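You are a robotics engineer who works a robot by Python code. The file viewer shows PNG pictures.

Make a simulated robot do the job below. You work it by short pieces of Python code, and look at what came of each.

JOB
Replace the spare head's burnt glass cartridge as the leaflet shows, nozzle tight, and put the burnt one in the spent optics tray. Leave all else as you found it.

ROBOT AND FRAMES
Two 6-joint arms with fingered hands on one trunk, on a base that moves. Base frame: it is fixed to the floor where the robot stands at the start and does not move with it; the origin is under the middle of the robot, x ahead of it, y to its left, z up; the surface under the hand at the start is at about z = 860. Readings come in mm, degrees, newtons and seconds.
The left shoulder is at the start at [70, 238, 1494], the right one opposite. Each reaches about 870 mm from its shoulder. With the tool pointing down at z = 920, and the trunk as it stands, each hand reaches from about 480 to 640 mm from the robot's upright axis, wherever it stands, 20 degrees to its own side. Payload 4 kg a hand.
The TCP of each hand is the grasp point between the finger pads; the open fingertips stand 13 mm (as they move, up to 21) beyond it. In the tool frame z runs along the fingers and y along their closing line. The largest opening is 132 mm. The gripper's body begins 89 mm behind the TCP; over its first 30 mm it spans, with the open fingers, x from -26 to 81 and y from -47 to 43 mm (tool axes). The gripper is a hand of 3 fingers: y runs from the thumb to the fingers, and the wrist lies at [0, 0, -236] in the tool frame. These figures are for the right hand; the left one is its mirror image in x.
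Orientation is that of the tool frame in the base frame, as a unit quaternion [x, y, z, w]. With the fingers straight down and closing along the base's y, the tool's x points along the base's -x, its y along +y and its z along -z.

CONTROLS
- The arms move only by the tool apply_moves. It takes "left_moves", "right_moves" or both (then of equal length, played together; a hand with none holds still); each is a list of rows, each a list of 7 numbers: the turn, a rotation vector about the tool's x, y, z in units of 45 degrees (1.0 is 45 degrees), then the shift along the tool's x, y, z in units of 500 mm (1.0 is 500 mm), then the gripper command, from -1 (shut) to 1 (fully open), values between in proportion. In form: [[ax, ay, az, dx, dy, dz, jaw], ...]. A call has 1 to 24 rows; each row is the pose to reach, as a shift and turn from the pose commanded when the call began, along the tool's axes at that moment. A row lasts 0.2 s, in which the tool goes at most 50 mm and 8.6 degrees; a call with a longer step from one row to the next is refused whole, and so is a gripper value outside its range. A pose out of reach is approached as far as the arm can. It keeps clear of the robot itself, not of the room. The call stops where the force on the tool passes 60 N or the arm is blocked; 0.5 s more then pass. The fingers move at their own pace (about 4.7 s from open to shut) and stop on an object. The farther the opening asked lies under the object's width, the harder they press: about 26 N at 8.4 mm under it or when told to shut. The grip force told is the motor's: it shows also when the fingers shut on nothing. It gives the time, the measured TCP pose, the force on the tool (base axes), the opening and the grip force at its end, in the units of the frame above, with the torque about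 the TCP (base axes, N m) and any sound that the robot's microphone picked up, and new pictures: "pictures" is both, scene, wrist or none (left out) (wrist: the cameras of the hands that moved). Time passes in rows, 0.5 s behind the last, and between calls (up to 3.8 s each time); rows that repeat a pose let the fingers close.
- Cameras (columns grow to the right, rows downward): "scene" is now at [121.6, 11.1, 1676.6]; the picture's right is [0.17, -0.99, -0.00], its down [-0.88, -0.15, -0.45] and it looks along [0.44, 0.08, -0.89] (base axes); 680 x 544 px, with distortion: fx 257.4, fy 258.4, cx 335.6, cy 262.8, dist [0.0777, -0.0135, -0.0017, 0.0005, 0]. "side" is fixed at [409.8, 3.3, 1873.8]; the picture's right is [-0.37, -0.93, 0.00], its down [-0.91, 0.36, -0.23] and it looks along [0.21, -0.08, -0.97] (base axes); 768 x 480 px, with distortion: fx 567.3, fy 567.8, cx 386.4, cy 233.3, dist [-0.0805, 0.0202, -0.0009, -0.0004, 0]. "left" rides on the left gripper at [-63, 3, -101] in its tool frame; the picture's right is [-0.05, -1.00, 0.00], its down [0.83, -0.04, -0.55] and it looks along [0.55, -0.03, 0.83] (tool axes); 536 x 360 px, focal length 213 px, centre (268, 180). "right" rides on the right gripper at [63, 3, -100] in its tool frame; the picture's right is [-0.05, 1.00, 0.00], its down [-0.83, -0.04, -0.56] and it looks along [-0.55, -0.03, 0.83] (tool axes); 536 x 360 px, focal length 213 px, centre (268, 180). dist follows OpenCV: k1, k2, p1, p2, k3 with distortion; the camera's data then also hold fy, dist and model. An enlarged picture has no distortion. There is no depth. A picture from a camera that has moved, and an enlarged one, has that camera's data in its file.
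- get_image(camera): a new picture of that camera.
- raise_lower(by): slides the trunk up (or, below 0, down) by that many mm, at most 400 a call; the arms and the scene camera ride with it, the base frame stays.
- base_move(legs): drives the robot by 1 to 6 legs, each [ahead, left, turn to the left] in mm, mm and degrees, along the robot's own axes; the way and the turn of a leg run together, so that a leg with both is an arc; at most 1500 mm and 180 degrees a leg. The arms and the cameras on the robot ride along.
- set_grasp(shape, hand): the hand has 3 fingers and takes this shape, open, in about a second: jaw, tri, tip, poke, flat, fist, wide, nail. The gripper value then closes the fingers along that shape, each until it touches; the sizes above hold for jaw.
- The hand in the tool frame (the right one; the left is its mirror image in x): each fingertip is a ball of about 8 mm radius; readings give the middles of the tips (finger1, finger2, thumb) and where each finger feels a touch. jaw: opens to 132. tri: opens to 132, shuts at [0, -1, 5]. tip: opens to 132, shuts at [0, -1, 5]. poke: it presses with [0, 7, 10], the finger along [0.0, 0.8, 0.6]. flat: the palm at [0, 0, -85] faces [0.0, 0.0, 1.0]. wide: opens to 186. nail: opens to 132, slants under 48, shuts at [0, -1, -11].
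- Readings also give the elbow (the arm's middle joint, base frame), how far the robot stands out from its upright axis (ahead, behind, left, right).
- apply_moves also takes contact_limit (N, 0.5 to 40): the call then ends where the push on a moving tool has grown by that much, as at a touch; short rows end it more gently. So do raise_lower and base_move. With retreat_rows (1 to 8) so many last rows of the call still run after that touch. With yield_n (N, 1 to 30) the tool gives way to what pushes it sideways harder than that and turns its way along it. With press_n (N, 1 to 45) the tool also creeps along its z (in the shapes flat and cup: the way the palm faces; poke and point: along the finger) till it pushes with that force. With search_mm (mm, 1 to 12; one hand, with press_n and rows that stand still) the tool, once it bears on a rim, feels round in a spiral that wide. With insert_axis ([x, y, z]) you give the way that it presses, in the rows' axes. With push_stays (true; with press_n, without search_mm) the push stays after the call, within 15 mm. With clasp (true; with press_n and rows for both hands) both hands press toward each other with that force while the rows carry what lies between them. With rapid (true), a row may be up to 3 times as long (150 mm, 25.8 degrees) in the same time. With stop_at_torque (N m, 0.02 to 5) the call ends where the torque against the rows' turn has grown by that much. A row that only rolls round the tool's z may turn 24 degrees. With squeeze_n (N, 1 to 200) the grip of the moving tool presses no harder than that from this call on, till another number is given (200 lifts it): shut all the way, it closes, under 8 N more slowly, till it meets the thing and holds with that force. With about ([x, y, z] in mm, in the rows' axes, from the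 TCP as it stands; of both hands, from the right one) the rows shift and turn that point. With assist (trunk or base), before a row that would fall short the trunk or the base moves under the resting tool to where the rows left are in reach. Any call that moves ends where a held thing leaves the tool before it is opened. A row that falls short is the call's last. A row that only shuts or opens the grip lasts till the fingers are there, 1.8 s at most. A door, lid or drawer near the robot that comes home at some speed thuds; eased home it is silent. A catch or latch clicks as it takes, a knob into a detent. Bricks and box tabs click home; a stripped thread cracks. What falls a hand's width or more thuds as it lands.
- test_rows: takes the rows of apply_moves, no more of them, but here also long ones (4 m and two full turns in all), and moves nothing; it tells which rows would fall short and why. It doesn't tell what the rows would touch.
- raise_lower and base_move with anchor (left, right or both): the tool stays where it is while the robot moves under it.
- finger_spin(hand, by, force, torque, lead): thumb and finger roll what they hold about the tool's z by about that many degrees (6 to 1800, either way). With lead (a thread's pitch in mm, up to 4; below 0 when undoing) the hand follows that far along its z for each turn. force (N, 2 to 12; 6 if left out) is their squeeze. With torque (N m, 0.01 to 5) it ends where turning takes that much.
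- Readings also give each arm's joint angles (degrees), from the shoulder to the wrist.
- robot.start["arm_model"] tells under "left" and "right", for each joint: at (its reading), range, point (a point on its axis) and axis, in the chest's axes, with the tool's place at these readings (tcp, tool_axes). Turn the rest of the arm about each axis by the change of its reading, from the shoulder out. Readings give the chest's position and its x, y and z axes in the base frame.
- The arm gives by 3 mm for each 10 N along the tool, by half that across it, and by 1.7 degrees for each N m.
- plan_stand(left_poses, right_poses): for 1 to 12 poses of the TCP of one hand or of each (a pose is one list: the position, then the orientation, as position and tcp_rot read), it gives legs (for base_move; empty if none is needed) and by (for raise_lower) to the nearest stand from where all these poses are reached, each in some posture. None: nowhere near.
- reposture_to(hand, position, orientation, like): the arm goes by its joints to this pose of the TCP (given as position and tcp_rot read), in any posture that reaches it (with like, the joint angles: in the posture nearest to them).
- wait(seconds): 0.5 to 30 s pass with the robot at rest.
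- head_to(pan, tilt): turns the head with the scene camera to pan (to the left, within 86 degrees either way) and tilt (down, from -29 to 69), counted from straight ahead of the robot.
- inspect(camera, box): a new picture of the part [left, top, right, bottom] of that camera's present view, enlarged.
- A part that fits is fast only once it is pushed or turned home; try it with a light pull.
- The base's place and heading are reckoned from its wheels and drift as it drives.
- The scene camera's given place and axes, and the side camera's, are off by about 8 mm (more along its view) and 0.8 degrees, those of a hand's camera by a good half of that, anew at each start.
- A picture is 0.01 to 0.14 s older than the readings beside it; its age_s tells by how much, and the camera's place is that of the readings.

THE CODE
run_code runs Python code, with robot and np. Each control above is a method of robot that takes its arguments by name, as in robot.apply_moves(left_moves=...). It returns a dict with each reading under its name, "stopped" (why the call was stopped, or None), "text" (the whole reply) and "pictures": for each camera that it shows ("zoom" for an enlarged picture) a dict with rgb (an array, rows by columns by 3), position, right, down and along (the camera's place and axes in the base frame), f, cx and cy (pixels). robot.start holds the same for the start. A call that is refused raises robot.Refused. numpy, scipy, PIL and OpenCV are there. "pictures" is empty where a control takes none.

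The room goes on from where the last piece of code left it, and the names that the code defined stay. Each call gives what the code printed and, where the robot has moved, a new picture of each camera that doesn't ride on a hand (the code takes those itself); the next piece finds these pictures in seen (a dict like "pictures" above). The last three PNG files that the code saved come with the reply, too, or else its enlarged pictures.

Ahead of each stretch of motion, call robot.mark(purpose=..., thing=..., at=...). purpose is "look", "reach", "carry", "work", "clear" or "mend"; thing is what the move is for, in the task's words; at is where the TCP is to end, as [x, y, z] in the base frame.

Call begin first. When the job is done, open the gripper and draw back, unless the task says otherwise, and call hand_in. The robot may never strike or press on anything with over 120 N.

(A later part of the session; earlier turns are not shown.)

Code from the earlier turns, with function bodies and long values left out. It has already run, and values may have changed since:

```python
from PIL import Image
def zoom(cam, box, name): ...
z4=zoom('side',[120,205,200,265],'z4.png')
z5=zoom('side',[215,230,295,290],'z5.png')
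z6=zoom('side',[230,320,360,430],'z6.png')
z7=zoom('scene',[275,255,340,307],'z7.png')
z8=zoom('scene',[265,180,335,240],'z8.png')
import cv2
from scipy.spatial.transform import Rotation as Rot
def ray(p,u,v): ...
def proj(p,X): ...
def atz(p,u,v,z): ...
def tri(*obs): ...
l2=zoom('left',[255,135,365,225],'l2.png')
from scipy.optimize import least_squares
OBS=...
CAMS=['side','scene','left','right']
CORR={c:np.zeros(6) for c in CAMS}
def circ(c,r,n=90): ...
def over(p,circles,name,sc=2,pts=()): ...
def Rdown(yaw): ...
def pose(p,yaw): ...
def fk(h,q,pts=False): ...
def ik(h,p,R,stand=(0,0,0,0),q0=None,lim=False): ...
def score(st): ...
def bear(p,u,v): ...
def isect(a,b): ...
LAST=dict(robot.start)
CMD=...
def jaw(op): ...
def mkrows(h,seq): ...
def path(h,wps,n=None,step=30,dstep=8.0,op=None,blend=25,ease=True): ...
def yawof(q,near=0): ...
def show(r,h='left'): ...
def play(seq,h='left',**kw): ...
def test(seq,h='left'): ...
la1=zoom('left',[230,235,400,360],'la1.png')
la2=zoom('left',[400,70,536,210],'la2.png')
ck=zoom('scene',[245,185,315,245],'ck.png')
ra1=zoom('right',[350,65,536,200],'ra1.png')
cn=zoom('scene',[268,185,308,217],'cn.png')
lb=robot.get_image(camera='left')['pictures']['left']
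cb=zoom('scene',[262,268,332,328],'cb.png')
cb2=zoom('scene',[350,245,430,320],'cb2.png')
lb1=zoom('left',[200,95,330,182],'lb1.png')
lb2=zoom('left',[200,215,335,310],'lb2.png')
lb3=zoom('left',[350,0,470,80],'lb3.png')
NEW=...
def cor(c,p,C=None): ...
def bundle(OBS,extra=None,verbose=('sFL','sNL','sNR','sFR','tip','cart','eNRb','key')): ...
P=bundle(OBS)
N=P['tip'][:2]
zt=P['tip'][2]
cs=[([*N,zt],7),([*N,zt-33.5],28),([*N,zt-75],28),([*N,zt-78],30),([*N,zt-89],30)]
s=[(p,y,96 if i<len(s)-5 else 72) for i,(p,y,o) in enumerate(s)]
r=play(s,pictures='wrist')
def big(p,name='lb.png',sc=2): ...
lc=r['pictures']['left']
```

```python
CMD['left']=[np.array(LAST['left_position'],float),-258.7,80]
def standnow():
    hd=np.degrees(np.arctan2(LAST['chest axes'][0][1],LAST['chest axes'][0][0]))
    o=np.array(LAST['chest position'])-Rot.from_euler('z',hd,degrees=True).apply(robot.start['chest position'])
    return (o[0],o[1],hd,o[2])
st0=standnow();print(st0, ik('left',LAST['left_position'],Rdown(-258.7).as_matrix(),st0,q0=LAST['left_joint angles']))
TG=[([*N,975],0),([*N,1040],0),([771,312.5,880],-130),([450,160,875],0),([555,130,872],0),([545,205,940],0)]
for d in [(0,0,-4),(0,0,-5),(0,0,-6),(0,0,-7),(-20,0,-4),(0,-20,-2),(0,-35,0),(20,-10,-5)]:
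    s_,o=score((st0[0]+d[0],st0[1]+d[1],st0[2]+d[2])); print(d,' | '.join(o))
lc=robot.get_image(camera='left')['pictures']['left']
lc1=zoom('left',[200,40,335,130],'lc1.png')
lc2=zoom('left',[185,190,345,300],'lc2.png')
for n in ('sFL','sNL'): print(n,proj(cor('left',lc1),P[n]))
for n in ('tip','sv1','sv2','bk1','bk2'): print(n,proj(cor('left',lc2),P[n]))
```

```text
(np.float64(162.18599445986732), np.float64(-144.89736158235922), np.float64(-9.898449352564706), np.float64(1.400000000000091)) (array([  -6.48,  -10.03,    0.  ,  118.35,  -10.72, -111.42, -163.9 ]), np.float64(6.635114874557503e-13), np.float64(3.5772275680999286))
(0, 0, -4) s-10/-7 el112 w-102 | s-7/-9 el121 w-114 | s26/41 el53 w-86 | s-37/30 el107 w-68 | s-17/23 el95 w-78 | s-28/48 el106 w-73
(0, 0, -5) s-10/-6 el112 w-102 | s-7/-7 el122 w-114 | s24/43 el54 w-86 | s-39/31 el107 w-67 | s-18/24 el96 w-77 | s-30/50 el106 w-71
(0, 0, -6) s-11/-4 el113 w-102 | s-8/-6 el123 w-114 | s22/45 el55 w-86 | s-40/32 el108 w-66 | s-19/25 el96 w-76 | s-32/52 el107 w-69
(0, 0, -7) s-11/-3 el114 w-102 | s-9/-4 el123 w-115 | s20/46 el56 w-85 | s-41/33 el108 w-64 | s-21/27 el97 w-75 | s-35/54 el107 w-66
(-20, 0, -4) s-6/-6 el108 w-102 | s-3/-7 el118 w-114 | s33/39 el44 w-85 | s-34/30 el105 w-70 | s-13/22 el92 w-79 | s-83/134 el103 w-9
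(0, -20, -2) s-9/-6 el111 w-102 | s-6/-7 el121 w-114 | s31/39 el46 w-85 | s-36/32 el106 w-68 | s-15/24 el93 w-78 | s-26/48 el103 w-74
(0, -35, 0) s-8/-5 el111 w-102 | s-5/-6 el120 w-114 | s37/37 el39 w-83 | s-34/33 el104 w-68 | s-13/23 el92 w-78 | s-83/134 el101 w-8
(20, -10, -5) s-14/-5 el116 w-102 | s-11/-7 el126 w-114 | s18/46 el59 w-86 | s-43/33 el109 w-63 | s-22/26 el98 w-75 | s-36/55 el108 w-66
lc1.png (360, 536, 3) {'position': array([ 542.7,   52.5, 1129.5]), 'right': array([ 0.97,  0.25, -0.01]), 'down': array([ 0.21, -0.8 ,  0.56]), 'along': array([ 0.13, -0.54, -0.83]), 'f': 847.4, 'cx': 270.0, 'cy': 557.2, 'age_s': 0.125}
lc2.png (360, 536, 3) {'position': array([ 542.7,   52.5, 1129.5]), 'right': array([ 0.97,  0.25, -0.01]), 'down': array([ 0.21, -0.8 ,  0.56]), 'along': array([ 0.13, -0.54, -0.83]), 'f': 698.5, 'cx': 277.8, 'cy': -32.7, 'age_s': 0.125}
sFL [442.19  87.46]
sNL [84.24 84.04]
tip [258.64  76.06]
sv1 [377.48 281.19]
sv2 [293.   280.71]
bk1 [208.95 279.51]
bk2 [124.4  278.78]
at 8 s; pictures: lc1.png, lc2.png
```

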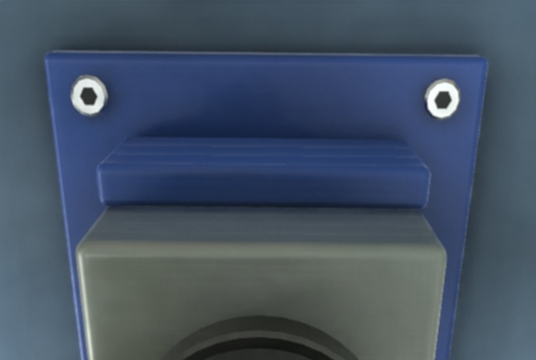

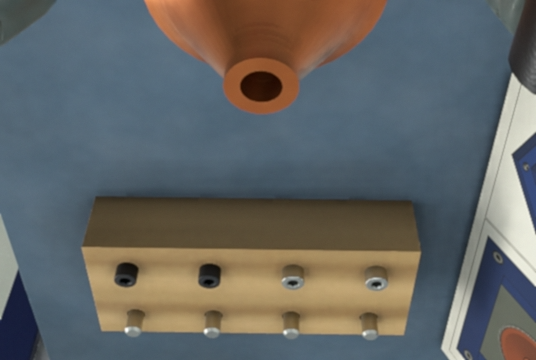

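```python
robot.mark(purpose='reach',thing='nozzle',at=[float(N[0]),float(N[1]),982])
r=robot.base_move(legs=[[0,0,-6]],anchor='left')
print(r['text']);show(r)
CMD['left']=[np.array(LAST['left_position'],float),yawof(LAST['left_tcp_rot'],-258),80]
CMD['right']=[np.array(LAST['right_position'],float),yawof(LAST['right_tcp_rot'],0),132]
test([([*N,1028],-258,80),([*N,975],-258,80),([*N,1035],-258,80),([*N,1040],-258,80),([*N,1045],-258,80),([*N,1050],-258,80)])
ld1=zoom('left',[200,40,335,130],'lc1.png')
ld2=zoom('left',[185,190,345,300],'lc2.png')
for n in ('sFL','sNL'): print(n,proj(cor('left',ld1),P[n]))
for n in ('tip','sv1','sv2','bk1','bk2'): print(n,proj(cor('left',ld2),P[n]))
```

```text
time_s: 9.8
left_position: [558.5, -9.1, 1029.9]
left_tcp_rot: [0.775, -0.632, 0.003, 0.002]
left_contact_force: [0.6, -0.7, -0.8]
left_moment: [0.0, -0.01, 0.04]
left_opening: 71.4
left_finger_force: 0.0
left_shape: jaw
left_fingertips: [[-11.7, 43.7, 5.1], [11.5, 44.0, 5.4], [-0.2, -45.2, 4.1]]
left_joint angles: [-11.1, 1.0, 0.0, 123.7, 1.3, -112.3, -151.9]
left_elbow: [265.7, 78.9, 1174.2]
right_position: [565.5, -510.8, 1061.6]
right_tcp_rot: [0.137, 0.991, 0.0, -0.001]
right_contact_force: [1.1, 0.9, 0.0]
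right_moment: [0.02, -0.02, -0.01]
right_opening: 131.5
right_finger_force: 0.2
right_shape: jaw
right_fingertips: [[12.8, 74.1, 5.2], [-11.6, 74.3, 5.0], [0.5, -75.0, 3.4]]
right_joint angles: [16.1, 0.6, 0.0, 98.7, 0.7, -114.7, -89.9]
right_elbow: [275.1, -426.4, 1192.9]
trunk travel left (down, up): [-940.0, 0.0]
robot x, y, heading: [159.6, -149.1, -15.7]
stands out: [527.0, 271.0, 321.0, 326.0]
chest position: [165.8, -146.8, 1494.3]
chest axes: [[0.9621, -0.2727, -0.0016], [0.2727, 0.9621, 0.0001], [0.0016, -0.0006, 1.0]]
head pan, tilt: [9.7, 63.1]
t 9.8 stop None | pos [558.5, -9.1, 1029.9] cmd [ 559.2   -8.7 1029.2] yaw -258.4 (-258.7) tilt [ 0.12 -0.39]
   F [0.6, -0.7, -0.8] M [0.0, -0.01, 0.04] open 71.4 grip 0.0 q [-11.1, 1.0, 0.0, 123.7, 1.3, -112.3, -151.9]
   tips [[-11.7, 43.7, 5.1], [11.5, 44.0, 5.4], [-0.2, -45.2, 4.1]] {}
every row is in reach
left fingertips at the last pose, as now bent (base frame): [[517.0, -27.0, 1045.0], [522.0, -51.0, 1046.0], [607.0, -21.0, 1047.0]]
lc1.png (360, 536, 3) {'position': array([ 542.3,   52.2, 1131.1]), 'right': array([0.97, 0.25, 0.  ]), 'down': array([ 0.21, -0.8 ,  0.56]), 'along': array([ 0.14, -0.54, -0.83]), 'f': 847.4, 'cx': 270.0, 'cy': 557.2, 'age_s': 0.112}
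lc2.png (360, 536, 3) {'position': array([ 542.3,   52.2, 1131.1]), 'right': array([0.97, 0.25, 0.  ]), 'down': array([ 0.21, -0.8 ,  0.56]), 'along': array([ 0.14, -0.54, -0.83]), 'f': 698.5, 'cx': 277.8, 'cy': -32.7, 'age_s': 0.112}
sFL [436.07  86.45]
sNL [79.89 80.98]
tip [255.43  68.85]
sv1 [371.58 277.6 ]
sv2 [287.5  277.36]
bk1 [203.68 276.4 ]
bk2 [119.18 275.9 ]
at 10 s; pictures: scene, side, lc1.png, lc2.png
```

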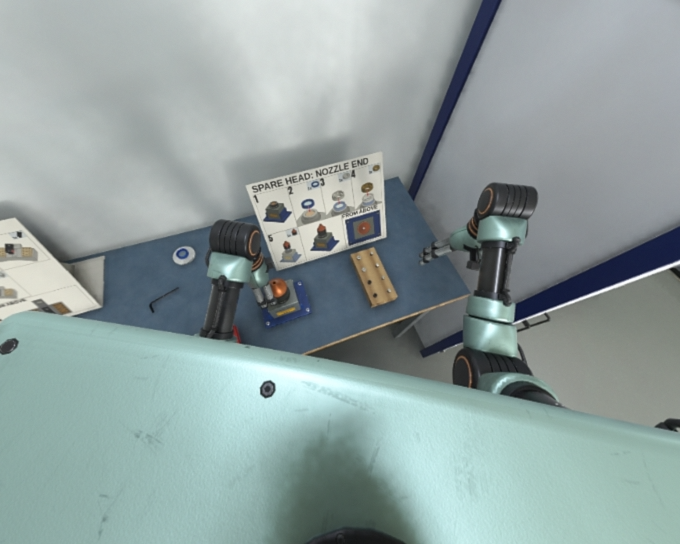

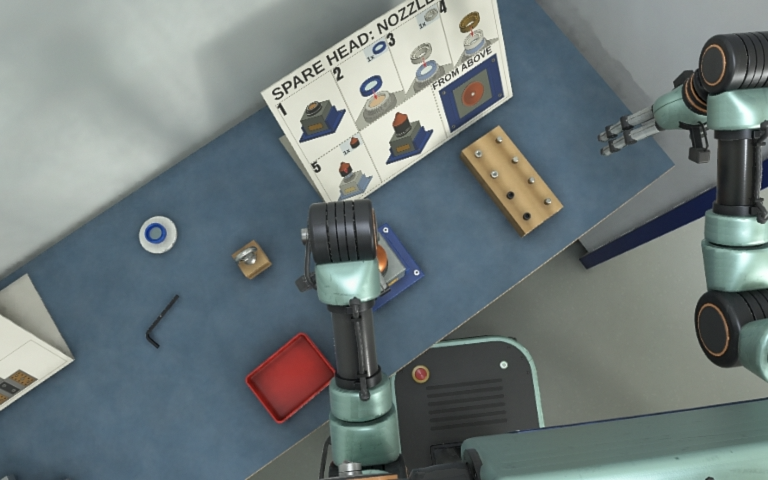

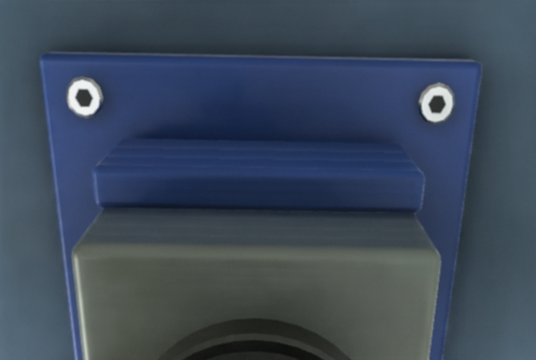

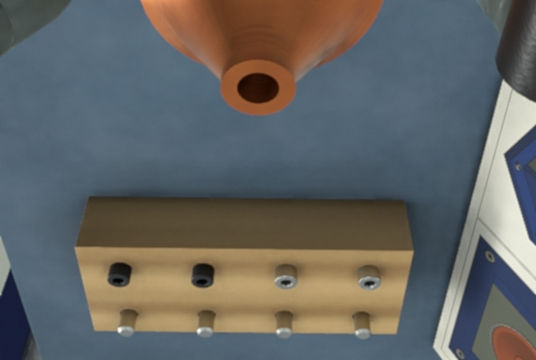

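```python
def camtool(p,rd):
    R=Rot.from_quat(rd['left_tcp_rot']).as_matrix()
    M=np.stack([p['right'],p['down'],p['along']],1)
    return R.T@(np.array(p['position'])-rd['left_position']),R.T@M
print(camtool(ld1,LAST),camtool(robot.start['pictures']['left'],robot.start))
CT=camtool(ld1,LAST)
def toolcam(p,C=None):
    o=dict(p);o.pop('old',None);o['position']=CT[0];o['right'],o['down'],o['along']=CT[1].T
    return cor('left',o,C)
def pnp(obs,rd=None,sig=(30,3)):
    rd=rd or LAST
    p0=np.array(rd['left_position'],float);R0=Rot.from_quat(rd['left_tcp_rot'])
    def f(x):
        R=Rot.from_rotvec(np.radians(x[3:]))*R0; r=list(x[:3]/sig[0])+list(x[3:]/sig[1])
        for p,n,u,v in obs:
            X=P[n] if isinstance(n,str) else n
            r+=list(proj(toolcam(p),R.inv().apply(X-p0-x[:3]))-[u,v])
        return r
    s=least_squares(f,np.zeros(6)); R=Rot.from_rotvec(np.radians(s.x[3:]))*R0
    print('pnp tcp',p0+s.x[:3],'minus reading',s.x,'tilt',np.degrees(R.apply([0,0,1])[:2]),'res',np.abs(s.fun[6:]).max().round(1))
    return p0+s.x[:3],R
o_d=[(ld1,'sFL',436.5,103.5),(ld1,'sNL',84,98),(ld2,'tip',258.5,88),(ld2,'sv1',369.5,283),(ld2,'sv2',286,282.5),(ld2,'bk1',202.5,281.5),(ld2,'bk2',118,280),(ld2,'p1',126,330),(ld2,'p3',284,332),(ld2,'p4',363,333),(ld2,'bNLb',89,197),(ld2,'bFLt',413.5,250),(ld2,'bNRt',94.5,331),(ld2,'bFRt',398,334)]
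pd_,Rd_=pnp(o_d)
print('tip in tool',Rd_.inv().apply(P['tip']-pd_))
lf=robot.inspect(camera='left',box=[140,120,380,220])['pictures']['zoom']
def overtips(p,name,sc=3,extra=()):
    tc=toolcam(p); im=cv2.resize(p['rgb'],None,fx=sc,fy=sc,interpolation=cv2.INTER_CUBIC).copy()
    for T in LAST['left_fingertips']:
        d=np.array(T)-tc['position'];d/=np.linalg.norm(d);a=np.cross(d,[0,0,1]);a/=np.linalg.norm(a);b=np.cross(d,a)
        for t in np.linspace(0,6.28,40):
            q=(proj(tc,np.array(T)+8*(a*np.cos(t)+b*np.sin(t)))+.5)*sc-.5; cv2.circle(im,(int(q[0]),int(q[1])),1,(255,255,0),-1)
    for c,rr in extra:
        for q in (proj(tc,circ(c,rr))+.5)*sc-.5: cv2.circle(im,(int(round(q[0])),int(round(q[1]))),1,(0,255,0),-1)
    Image.fromarray(im).save(name)
overtips(lf,'o1.png')
```

```text
(array([ -62.58,    3.47, -101.65]), array([[-0.05,  0.83,  0.55],
       [-1.  , -0.04, -0.03],
       [-0.  , -0.55,  0.83]])) (array([ -63.2 ,    4.4 , -100.93]), array([[-0.05,  0.83,  0.55],
       [-1.  , -0.04, -0.03],
       [-0.  , -0.55,  0.83]]))
pnp tcp [ 556.9    -5.3  1029.23] minus reading [-1.6   3.8  -0.67 -0.02 -0.05  0.2 ] tilt [ 0.18 -0.42] res 1.9
tip in tool [25.97 -0.59 -8.61]
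at 10 s; pictures: o1.png
```

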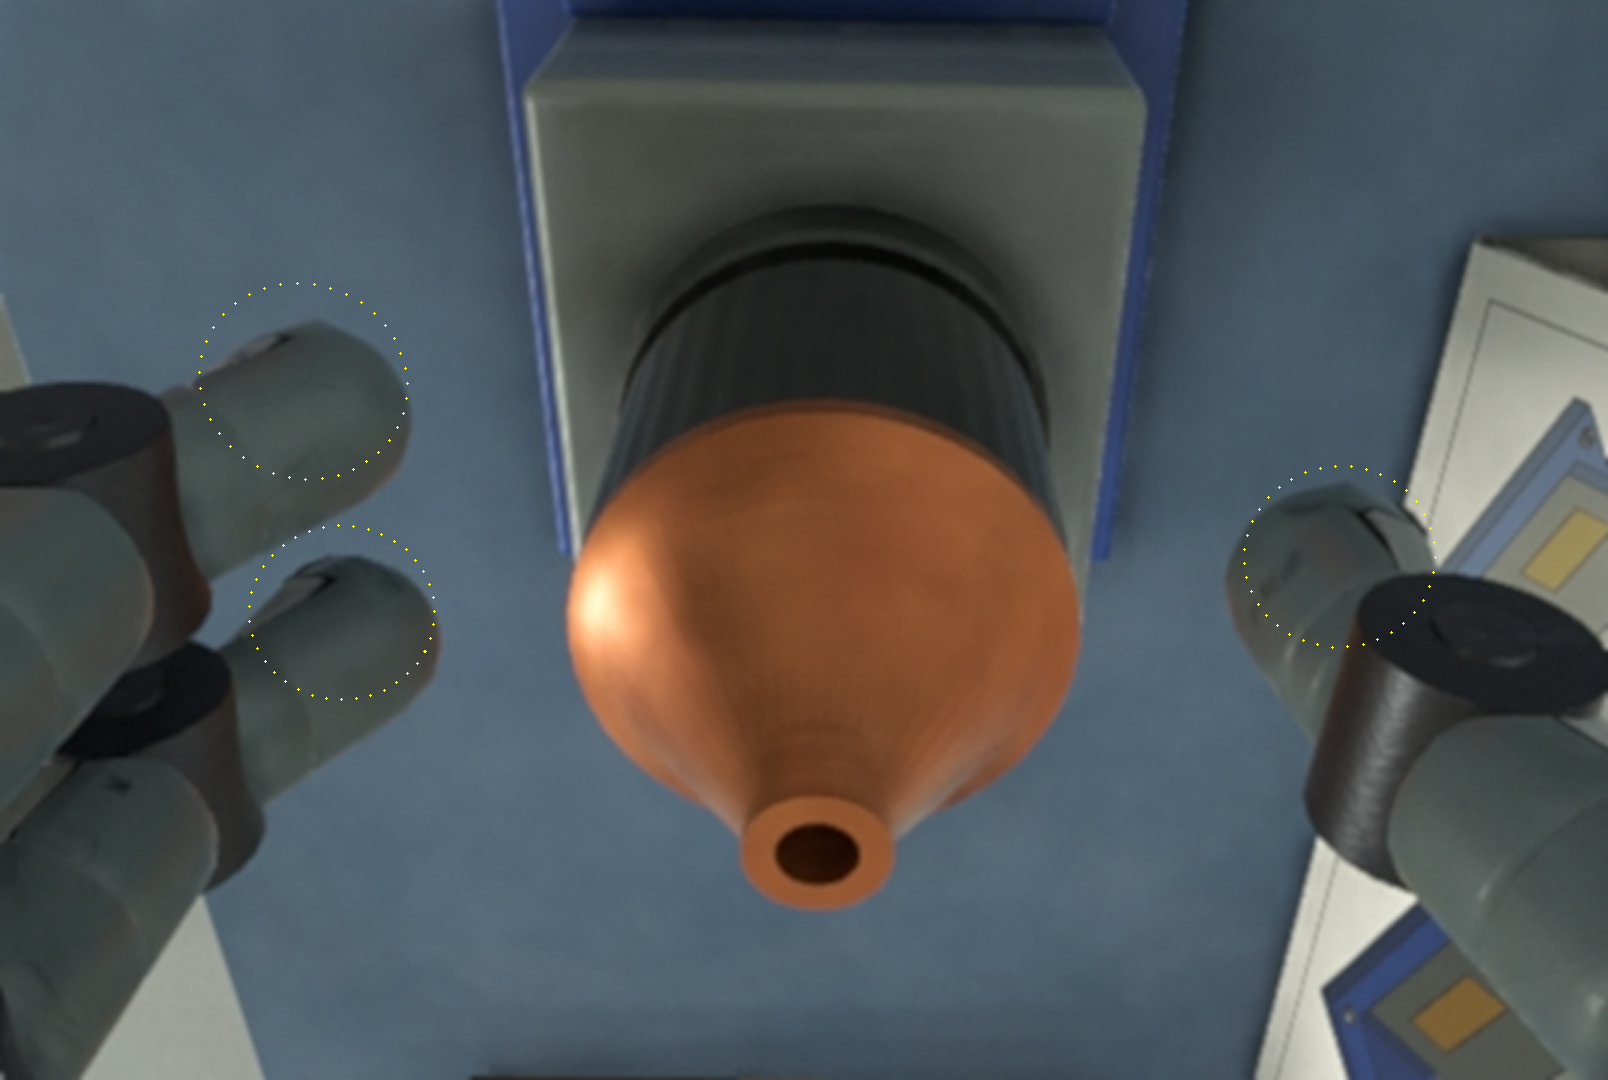

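```python
cts=[camtool(ld1,LAST),camtool(robot.start['pictures']['left'],robot.start),
 camtool(la1,{'left_position':[341.8,262.6,1036.4],'left_tcp_rot':[0.819,-0.574,0.001,0.002]}),
 camtool(lb1,{'left_position':[546.0,52.7,1034.5],'left_tcp_rot':[0.767,-0.642,0.001,0.002]})]
print([c[0] for c in cts])
CT=(np.mean([c[0] for c in cts],0),np.mean([c[1] for c in cts],0)); print(CT[0])
pd_,Rd_=pnp(o_d)
OFF=CMD['left'][0]-pd_; print('OFF',OFF)
H=N+OFF[:2]
def go(seq,**kw):
    t=robot.test_rows(left_moves=mkrows('left',seq))['text']
    if not t.startswith('every row'): raise RuntimeError(t)
    return play(seq,**kw)
s=path('left',[([*H,1026],-258),([*H,982],-262)],step=14,blend=14,op=72)
r=go(s,pictures='wrist')
le=r['pictures']['left']; big(le)
```

```text
[array([ -62.58,    3.47, -101.65]), array([ -63.2 ,    4.4 , -100.93]), array([ -62.34,    2.76, -100.14]), array([ -63.74,    2.73, -100.56])]
[ -62.96    3.34 -100.82]
pnp tcp [ 556.84   -5.71 1030.07] minus reading [-1.66  3.39  0.17 -0.02 -0.08  0.14] tilt [ 0.2  -0.42] res 1.9
OFF [ 1.66 -3.39 -0.17]
t 11.6 stop None | pos [565.7, -32.4, 983.1] cmd [564.42 -33.92 982.  ] yaw -262.1 (-262.0) tilt [-0.08 -0.09]
   F [-0.5, -0.6, 0.5] M [-0.02, 0.01, -0.04] open 71.4 grip 0.0 q [-10.6, -5.1, 0.0, 114.3, -5.0, -103.5, -158.5]
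   tips [[-11.7, 43.7, 5.1], [11.5, 44.0, 5.4], [-0.2, -45.2, 4.1]] {"left joints allow a turn about the tool's z of": [10.0, -330.0]}
at 12 s; pictures: scene, side, lb.png
```

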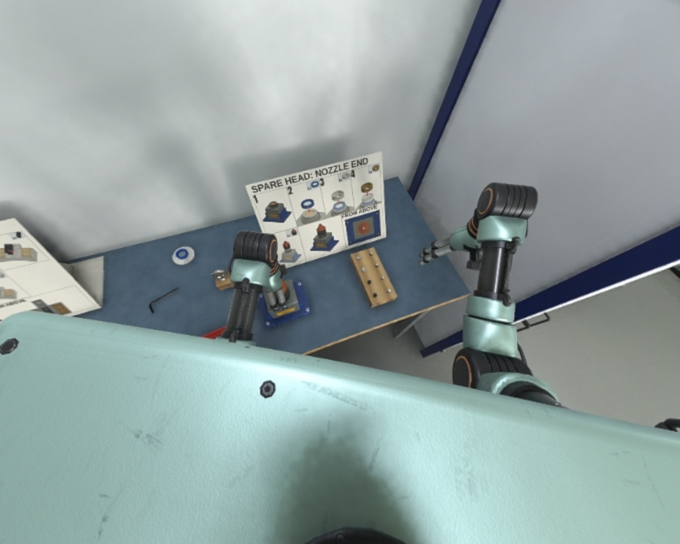

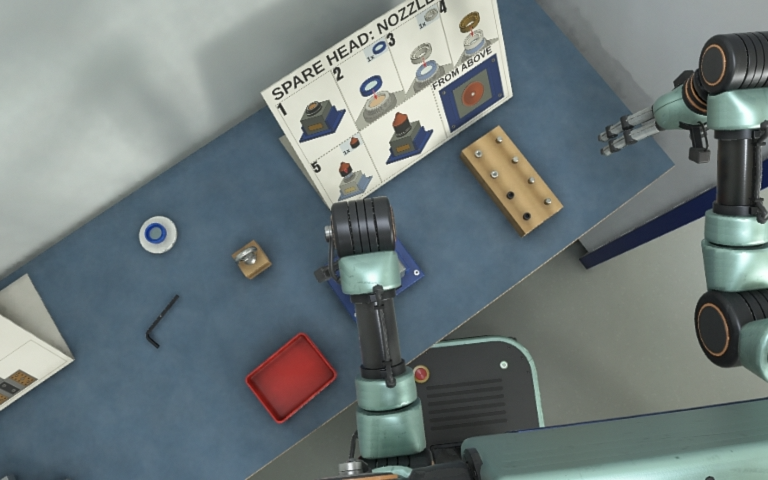

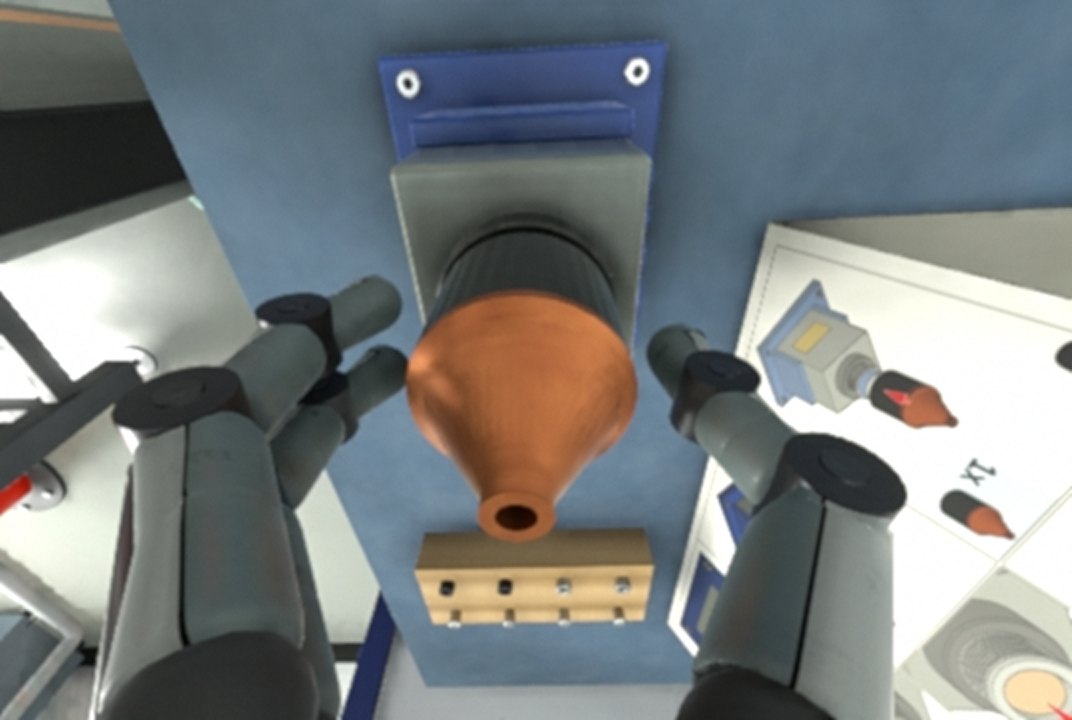

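```python
def zat(u,v,w=90,cam='left'):
    h=w*360/536; l=float(np.clip(u-w/2,0,536-w)); t=float(np.clip(v-h/2,0,360-h))
    return robot.inspect(camera=cam,box=[round(l),round(t),round(l+w),round(t+h)])['pictures']['zoom']
def darkblob(p,uv,rad):
    g=cv2.cvtColor(p['rgb'],cv2.COLOR_RGB2GRAY); g=cv2.GaussianBlur(g,(0,0),1)
    yy,xx=np.mgrid[:g.shape[0],:g.shape[1]]; m=np.hypot(xx-uv[0],yy-uv[1])<rad
    thr=(np.percentile(g[m],99)+np.percentile(g[m],20))/2
    cn,hi=cv2.findContours(((g>thr)&m).astype(np.uint8),cv2.RETR_CCOMP,cv2.CHAIN_APPROX_NONE)
    holes=[c for c,h in zip(cn,hi[0]) if h[3]>=0]
    if not holes: return None
    M=cv2.moments(max(holes,key=cv2.contourArea))
    return (M['m10']/M['m00'],M['m01']/M['m00']) if M['m00']>10 else None
FULL=dict(le)
def predict(p,X):
    R=Rot.from_quat(LAST['left_tcp_rot']); return proj(toolcam(p),R.inv().apply(X-(np.array(LAST['left_position'])-OFF)))
def screws(names=('sFL','sNL','sNR','sFR')):
    o=[]
    for n in names:
        u,v=predict(FULL,P[n])
        if not(5<u<531 and 5<v<355): continue
        z=zat(u,v); d=np.linalg.norm(P[n]-z['position']); b=darkblob(z,predict(z,P[n]),13*z['f']/d)
        if b: o.append((z,n,*b))
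    print([(a[1],round(a[2],1),round(a[3],1)) for a in o]); return o
o_e=screws(('sFL','sNL'))
le2=zoom('left',[200,235,335,325],'le2.png')
for n in ('tip','sv1','sv2','bk1','bk2','p1','p3','p4','bNLb','bFLt','bNRt','bFRt'): print(n,predict(le2,P[n]))
```

```text
[('sFL', 279.0, 178.1), ('sNL', 279.0, 173.0)]
le2.png (360, 536, 3) {'position': array([ 552.6,   29.1, 1082.5]), 'right': array([ 0.98,  0.19, -0.  ]), 'down': array([ 0.16, -0.82,  0.56]), 'along': array([ 0.1 , -0.55, -0.83]), 'f': 847.4, 'cx': 270.0, 'cy': -217.0, 'age_s': 0.117}
tip [219.09  93.85]
sv1 [445.78 238.07]
sv2 [327.56 241.68]
bk1 [210.83 244.11]
bk2 [ 94.37 247.24]
p1 [109.72 311.84]
p3 [328.12 307.65]
p4 [439.   305.39]
bNLb [ 50.21 129.11]
bFLt [505.49 191.55]
bNRt [ 70.53 308.21]
bFRt [485.44 299.65]
at 12 s; pictures: le2.png
```

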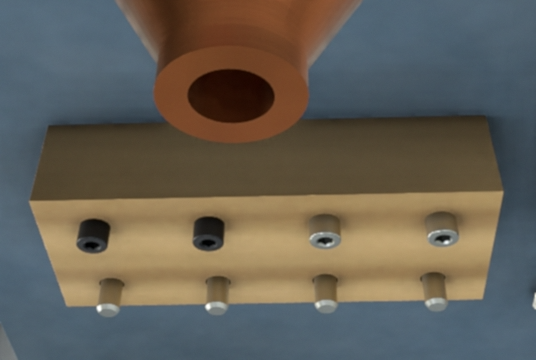

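```python
o_e+=[(le2,'tip',231,94),(le2,'sv1',443.5,236),(le2,'sv2',325.5,239),(le2,'bk1',208,241.5),(le2,'bk2',92,244.5),(le2,'p1',107,311),(le2,'p3',326.5,307),(le2,'p4',436,305),(le2,'bNLb',48.5,125),(le2,'bFLt',503.5,190.5),(le2,'bNRt',66,306),(le2,'bFRt',483,299.5)]
pe_,Re_=pnp(o_e)
print('tip in tool',Re_.inv().apply(P['tip']-pe_),'axis at grip',Re_.inv().apply(np.array([*N,978])-pe_))
```

```text
pnp tcp [563.   -29.49 983.16] minus reading [-2.7   2.91  0.06 -0.11 -0.    0.41] tilt [-0.07 -0.2 ] res 1.6
tip in tool [  1.17   0.49 -54.89] axis at grip [0.98 0.38 5.16]
at 12 s; pictures: none, as the robot has not moved
```

```python
H=H+[0,-0.8]
r=play([([*H,982],-262,0)])
print(r['text'])
```

```text
t 13.3 stop None | pos [566.0, -34.5, 983.4] cmd [564.42 -34.72 982.  ] yaw -262.1 (-262.0) tilt [-0.08 -0.09]
   F [0.2, -0.3, 0.2] M [-0.02, 0.05, -0.07] open 46.8 grip 26.0 q [-10.5, -5.3, 0.0, 114.2, -5.2, -103.5, -158.5]
   tips [[-11.8, 31.5, 5.3], [12.0, 30.1, 5.0], [0.2, -32.7, 5.1]] {'left_touch': [[-11.2, 27.5, 5.6], [10.4, 24.9, 4.8], [-1.1, -26.0, 4.1]], "left joints allow a turn about the tool's z of": [10.0, -330.0]}
time_s: 13.3
left_position: [566.0, -34.5, 983.4]
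left_tcp_rot: [0.754, -0.657, 0.0, 0.001]
left_contact_force: [0.2, -0.3, 0.2]
left_moment: [-0.02, 0.05, -0.07]
left_opening: 46.8
left_finger_force: 26.0
left_shape: jaw
left_fingertips: [[-11.8, 31.5, 5.3], [12.0, 30.1, 5.0], [0.2, -32.7, 5.1]]
left_touch: [[-11.2, 27.5, 5.6], [10.4, 24.9, 4.8], [-1.1, -26.0, 4.1]]
left_joint angles: [-10.5, -5.3, 0.0, 114.2, -5.2, -103.5, -158.5]
left_elbow: [257.9, 42.8, 1173.7]
right_position: [567.6, -508.9, 1061.1]
right_tcp_rot: [0.137, 0.991, 0.0, -0.001]
right_contact_force: [-0.3, 1.0, 0.0]
right_moment: [0.01, 0.03, 0.02]
right_opening: 131.5
right_finger_force: 0.0
right_shape: jaw
right_fingertips: [[12.8, 74.1, 5.2], [-11.6, 74.3, 5.0], [0.5, -75.0, 3.4]]
right_joint angles: [16.1, 0.6, 0.0, 98.7, 0.6, -114.8, -89.9]
right_elbow: [279.1, -428.4, 1197.4]
left joints allow a turn about the tool's z of: [10.0, -330.0]
trunk travel left (down, up): [-940.0, 0.0]
robot x, y, heading: [159.6, -149.1, -15.7]
stands out: [528.0, 271.0, 300.0, 326.0]
chest position: [166.6, -147.0, 1494.2]
chest axes: [[0.9623, -0.272, -0.0022], [0.272, 0.9623, 0.0001], [0.0021, -0.0007, 1.0]]
head pan, tilt: [9.7, 63.1]
at 13 s; pictures: scene, side
```

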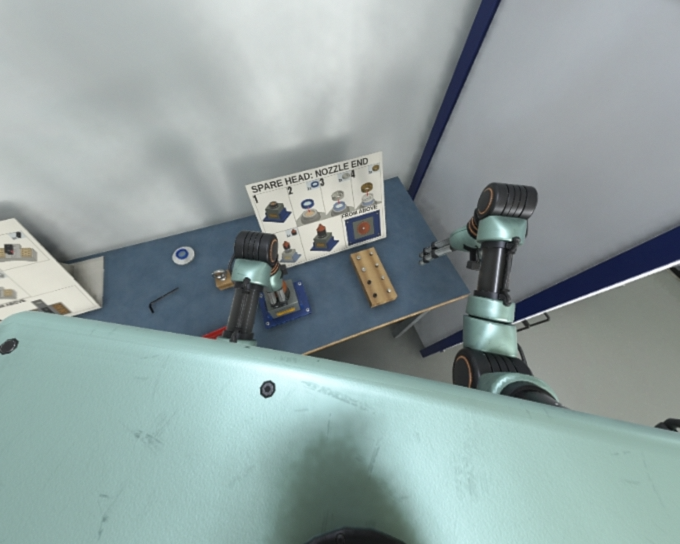

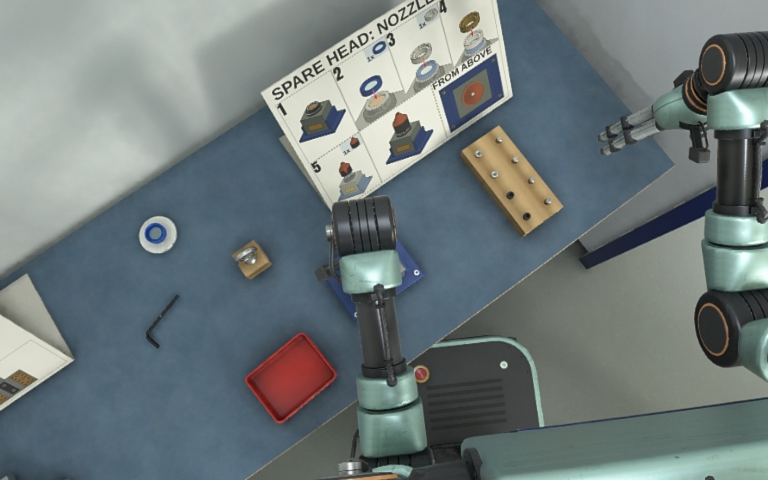

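```python
n0=zoom('left',[185,100,345,207],'n0.png')
robot.mark(purpose='work',thing='nozzle',at=[float(H[0]),float(H[1]),984])
s=[([*H,982+a/360*2],-262+a,0) for a in (4,10,18,28,40,55,72,90)]
r=go(s); print(r['text'].split('\n')[0:3])
n1=zoom('left',[185,100,345,207],'n1.png')
```

```text
n0.png (360, 536, 3) {'position': array([ 553.8,   27.4, 1083.1]), 'right': array([ 0.98,  0.19, -0.  ]), 'down': array([ 0.16, -0.82,  0.56]), 'along': array([ 0.1 , -0.55, -0.83]), 'f': 715.0, 'cx': 278.1, 'cy': 268.8, 'age_s': 0.121}
t 15.3 stop None | pos [565.7, -31.6, 982.4] cmd [564.42 -34.72 982.5 ] yaw -172.0 (-172.0) tilt [0.34 0.02]
   F [4.5, 6.1, 0.8] M [-0.08, 0.02, -0.05] open 46.4 grip 26.4 q [-10.9, -5.3, 0.0, 114.6, -5.6, -103.1, -68.6]
   tips [[-12.2, 31.3, 5.1], [12.2, 29.5, 5.0], [0.2, -32.7, 5.1]] {'left_touch': [[-11.3, 25.8, 4.3], [10.9, 24.6, 5.0], [-1.4, -27.4, 4.2]], "left joints allow a turn about the tool's z of": [100.0, -240.0]}
['time_s: 15.3', 'left_position: [565.7, -31.6, 982.4]', 'left_tcp_rot: [0.998, 0.07, 0.003, 0.0]']
n1.png (360, 536, 3) {'position': array([ 503.2,  -42.6, 1082.1]), 'right': array([-0.19,  0.98,  0.  ]), 'down': array([0.81, 0.16, 0.56]), 'along': array([ 0.55,  0.11, -0.83]), 'f': 715.0, 'cx': 278.1, 'cy': 268.8, 'age_s': 0.127}
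at 15 s; pictures: scene, side, n0.png, n1.png
```

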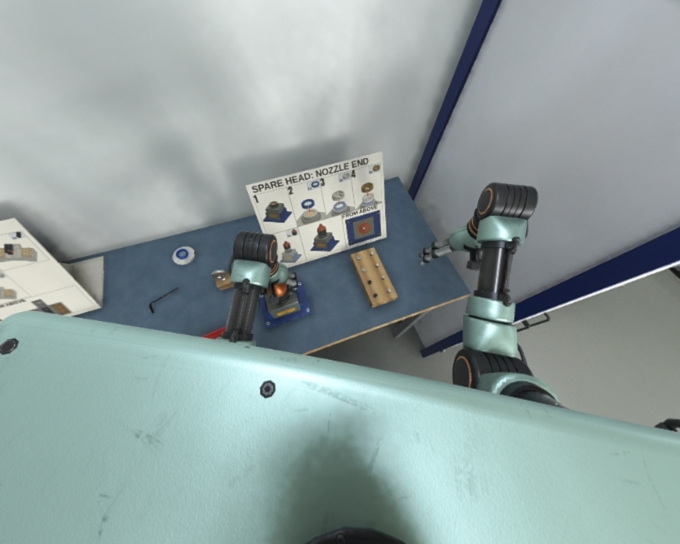

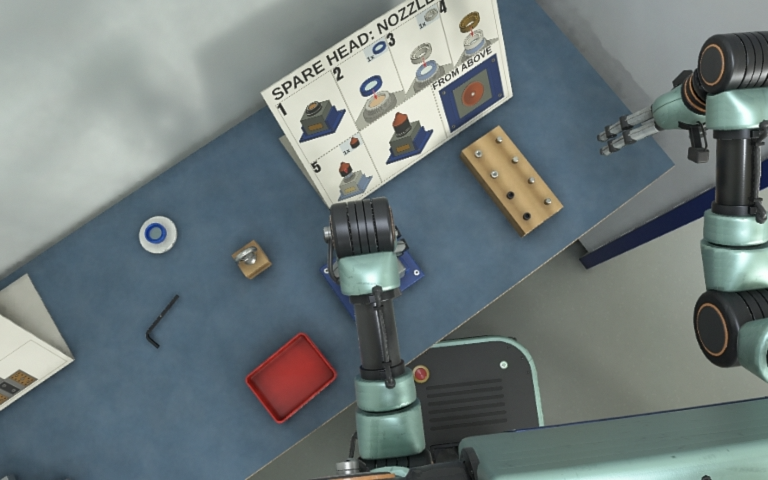

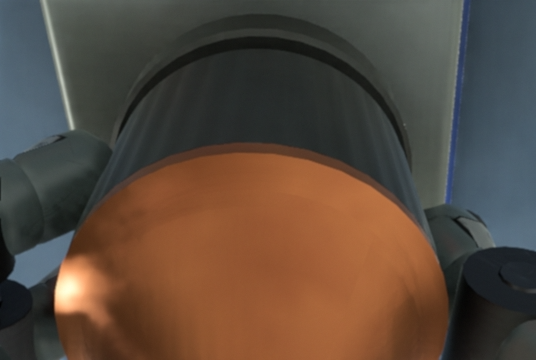

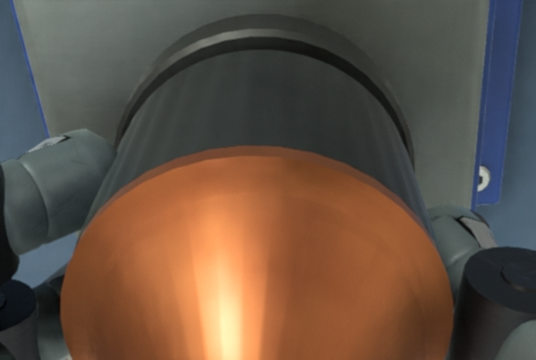

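```python
e=np.array([-0.15,1.05]); A=H+e
def R2(a): a=np.radians(a); return np.array([[np.cos(a),-np.sin(a)],[np.sin(a),np.cos(a)]])
ang=list(np.linspace(90,328,13)[1:])
s=[([*(A-R2(a)@e),982+a/360*3],-262+a,0) for a in ang]
try: r=go(s,pictures='wrist')
except robot.Refused as ex:
    print(ex); r=go(s,rapid=True,pictures='wrist')
n1=zoom('left',[185,100,345,207],'n1.png')
```

```text
t 18.2 stop None | pos [562.3, -33.9, 984.8] cmd [563.84 -34.64 984.73] yaw 66.1 (66.0) tilt [-0.29 -0.19]
   F [-3.1, -0.8, -2.5] M [0.04, 0.06, -0.05] open 46.1 grip 26.0 q [-10.6, -5.2, 0.0, 114.5, -4.9, -103.9, 169.8]
   tips [[-11.8, 32.5, 5.3], [12.3, 30.6, 4.3], [0.2, -32.7, 5.1]] {'left_touch': [[-11.3, 27.1, 5.2], [10.0, 25.1, 5.1], [-1.0, -26.1, 4.4]], "left joints allow a turn about the tool's z of": [340.0, 0.0]}
n1.png (360, 536, 3) {'position': array([ 585.5,   25.5, 1084.8]), 'right': array([ 0.93, -0.36, -0.  ]), 'down': array([-0.29, -0.77,  0.56]), 'along': array([-0.2 , -0.52, -0.83]), 'f': 715.0, 'cx': 278.1, 'cy': 268.8, 'age_s': 0.118}
at 18 s; pictures: scene, side, n1.png
```

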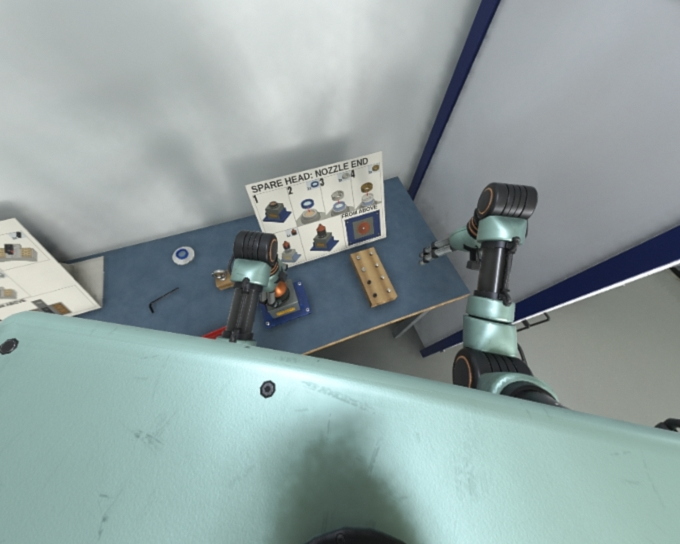

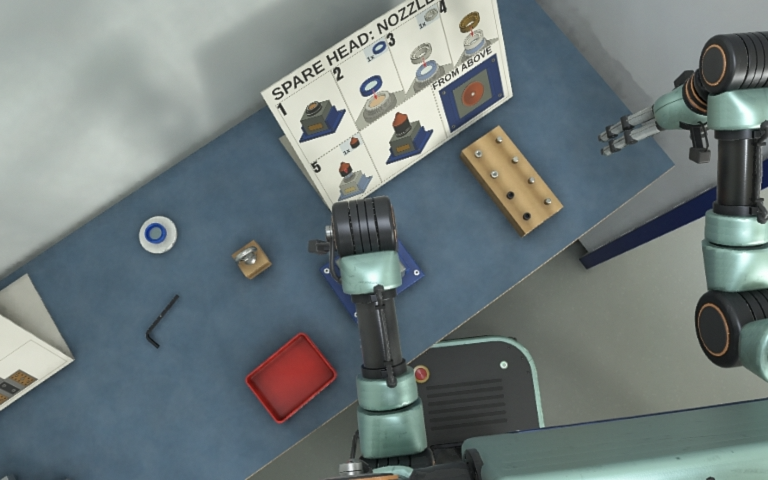

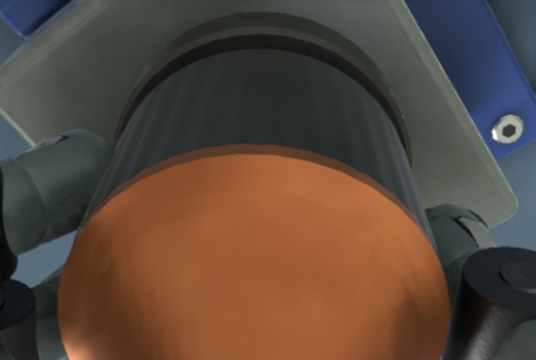

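```python
p=CMD['left'][0]
r=play([(p+[0,0,2],66,0)])
rz=zoom('right',[386,40,536,200],'rz.png')
cz=zoom('scene',[255,272,320,330],'cz.png')
```

```text
t 18.5 stop None | pos [562.2, -33.9, 984.9] cmd [563.84 -34.64 986.73] yaw 66.2 (66.0) tilt [-0.38 -0.25]
   F [-1.2, -2.4, -5.6] M [0.04, 0.04, -0.07] open 46.1 grip 26.4 q [-10.7, -5.2, 0.0, 114.6, -4.9, -103.9, 169.8]
   tips [[-11.8, 32.5, 5.3], [12.3, 30.6, 4.3], [0.2, -32.7, 5.1]] {'left_touch': [[-10.9, 26.8, 5.6], [10.6, 25.0, 5.0], [-1.7, -26.2, 4.2]], "left joints allow a turn about the tool's z of": [340.0, 0.0]}
rz.png (360, 536, 3) {'position': array([ 507.5, -490.4, 1162.5]), 'right': array([0.32, 0.95, 0.  ]), 'down': array([ 0.79, -0.27,  0.55]), 'along': array([ 0.52, -0.18, -0.83]), 'f': 480.2, 'cx': -67.0, 'cy': 315.0, 'age_s': 0.134}
cz.png (545, 680, 3) {'position': array([ 280.9, -167.8, 1676.7]), 'right': array([-0.11, -0.99, -0.  ]), 'down': array([-0.89,  0.1 , -0.45]), 'along': array([ 0.45, -0.05, -0.89]), 'f': 2439.6, 'cx': 792.8, 'cy': -86.5, 'age_s': 0.122}
at 19 s; pictures: scene, side, rz.png, cz.png
```

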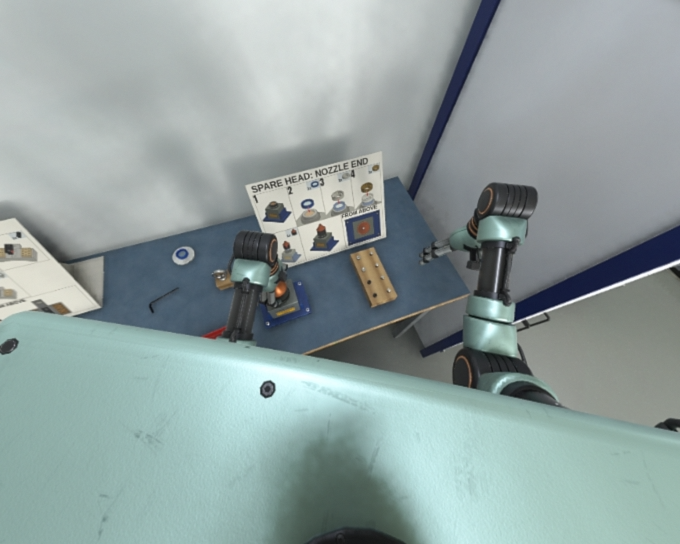

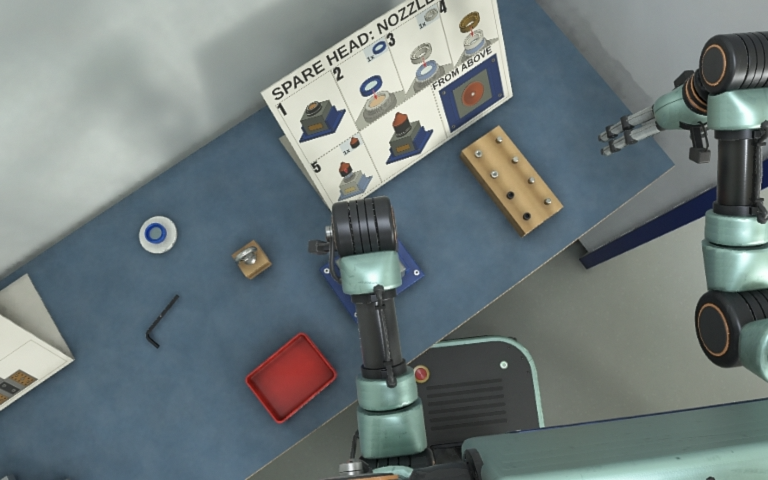

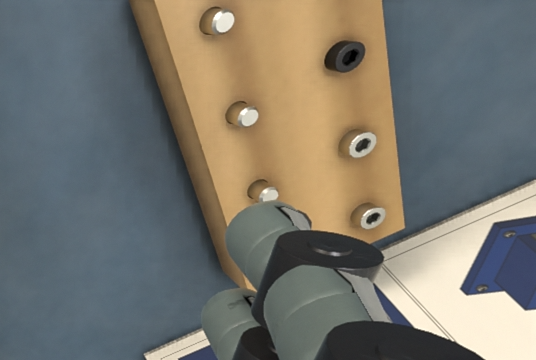

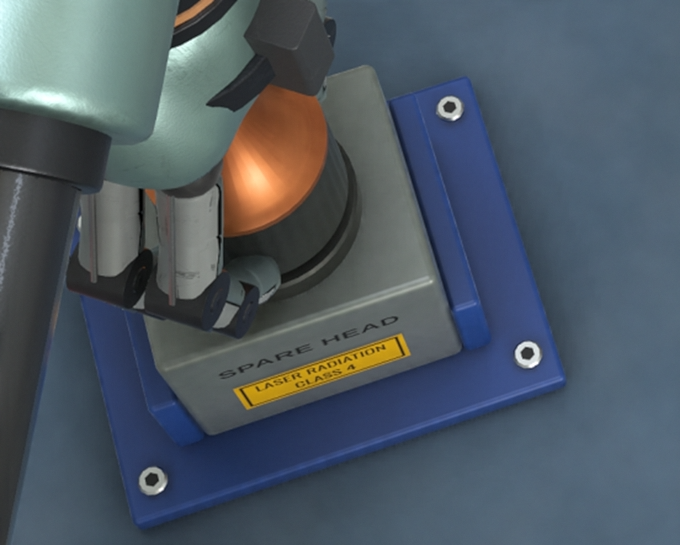

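```python
robot.mark(purpose='work',thing='nozzle',at=[float(A[0]),float(A[1]),987])
def rewind(y0,y1,z0,z1,op=64):
    n=int(np.ceil(abs(y1-y0)/23.5))
    s=[([*A,z0],y0,op)]+[([*A,z0+(z1-z0)*t],y0+(y1-y0)*t,op) for t in np.linspace(0,1,n+1)[1:]]
    return s+[([*A,z1],y1,0)]
s=rewind(66,-262,983,983)
s=[(CMD['left'][0],66,64)]+s
r=go(s)
ang=[8,24]+list(np.linspace(24,328,15)[1:])
s=[([*A,983+min(2,a/40)+a/360*2],-262+a,0) for a in ang]
r=go(s)
n1=zoom('left',[185,100,345,207],'n1.png')
```

```text
t 25.1 stop None | pos [565.3, -33.9, 983.4] cmd [564.27 -33.67 983.  ] yaw -262.0 (-262.0) tilt [ 0.18 -0.31]
   F [0.4, 0.4, -0.1] M [-0.01, 0.08, -0.01] open 46.9 grip 25.8 q [-10.8, -5.2, 0.0, 114.6, -5.0, -103.4, -158.4]
   tips [[-11.8, 32.5, 5.3], [12.3, 30.6, 4.3], [0.2, -32.7, 5.1]] {'left_touch': [[-10.6, 27.1, 4.9], [9.8, 25.2, 5.8], [-0.8, -25.9, 3.7]], "left joints allow a turn about the tool's z of": [10.0, -330.0]}
t 28.8 stop None | pos [563.8, -33.8, 986.4] cmd [564.27 -33.67 986.82] yaw 66.2 (66.0) tilt [ 0.16 -0.03]
   F [-1.7, -2.0, -4.9] M [0.0, 0.08, -0.02] open 46.7 grip 25.7 q [-10.9, -5.6, 0.0, 115.0, -5.5, -103.7, 169.5]
   tips [[-11.8, 32.5, 5.3], [12.3, 30.6, 4.3], [0.2, -32.7, 5.1]] {'left_touch': [[-11.1, 27.3, 5.2], [9.6, 24.5, 6.0], [-1.8, -25.9, 4.1]], "left joints allow a turn about the tool's z of": [340.0, 0.0]}
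n1.png (360, 536, 3) {'position': array([ 585.8,   25.5, 1085.9]), 'right': array([ 0.94, -0.35,  0.  ]), 'down': array([-0.3 , -0.78,  0.56]), 'along': array([-0.2 , -0.52, -0.83]), 'f': 715.0, 'cx': 278.1, 'cy': 268.8, 'age_s': 0.112}
at 29 s; pictures: scene, side, n1.png
```

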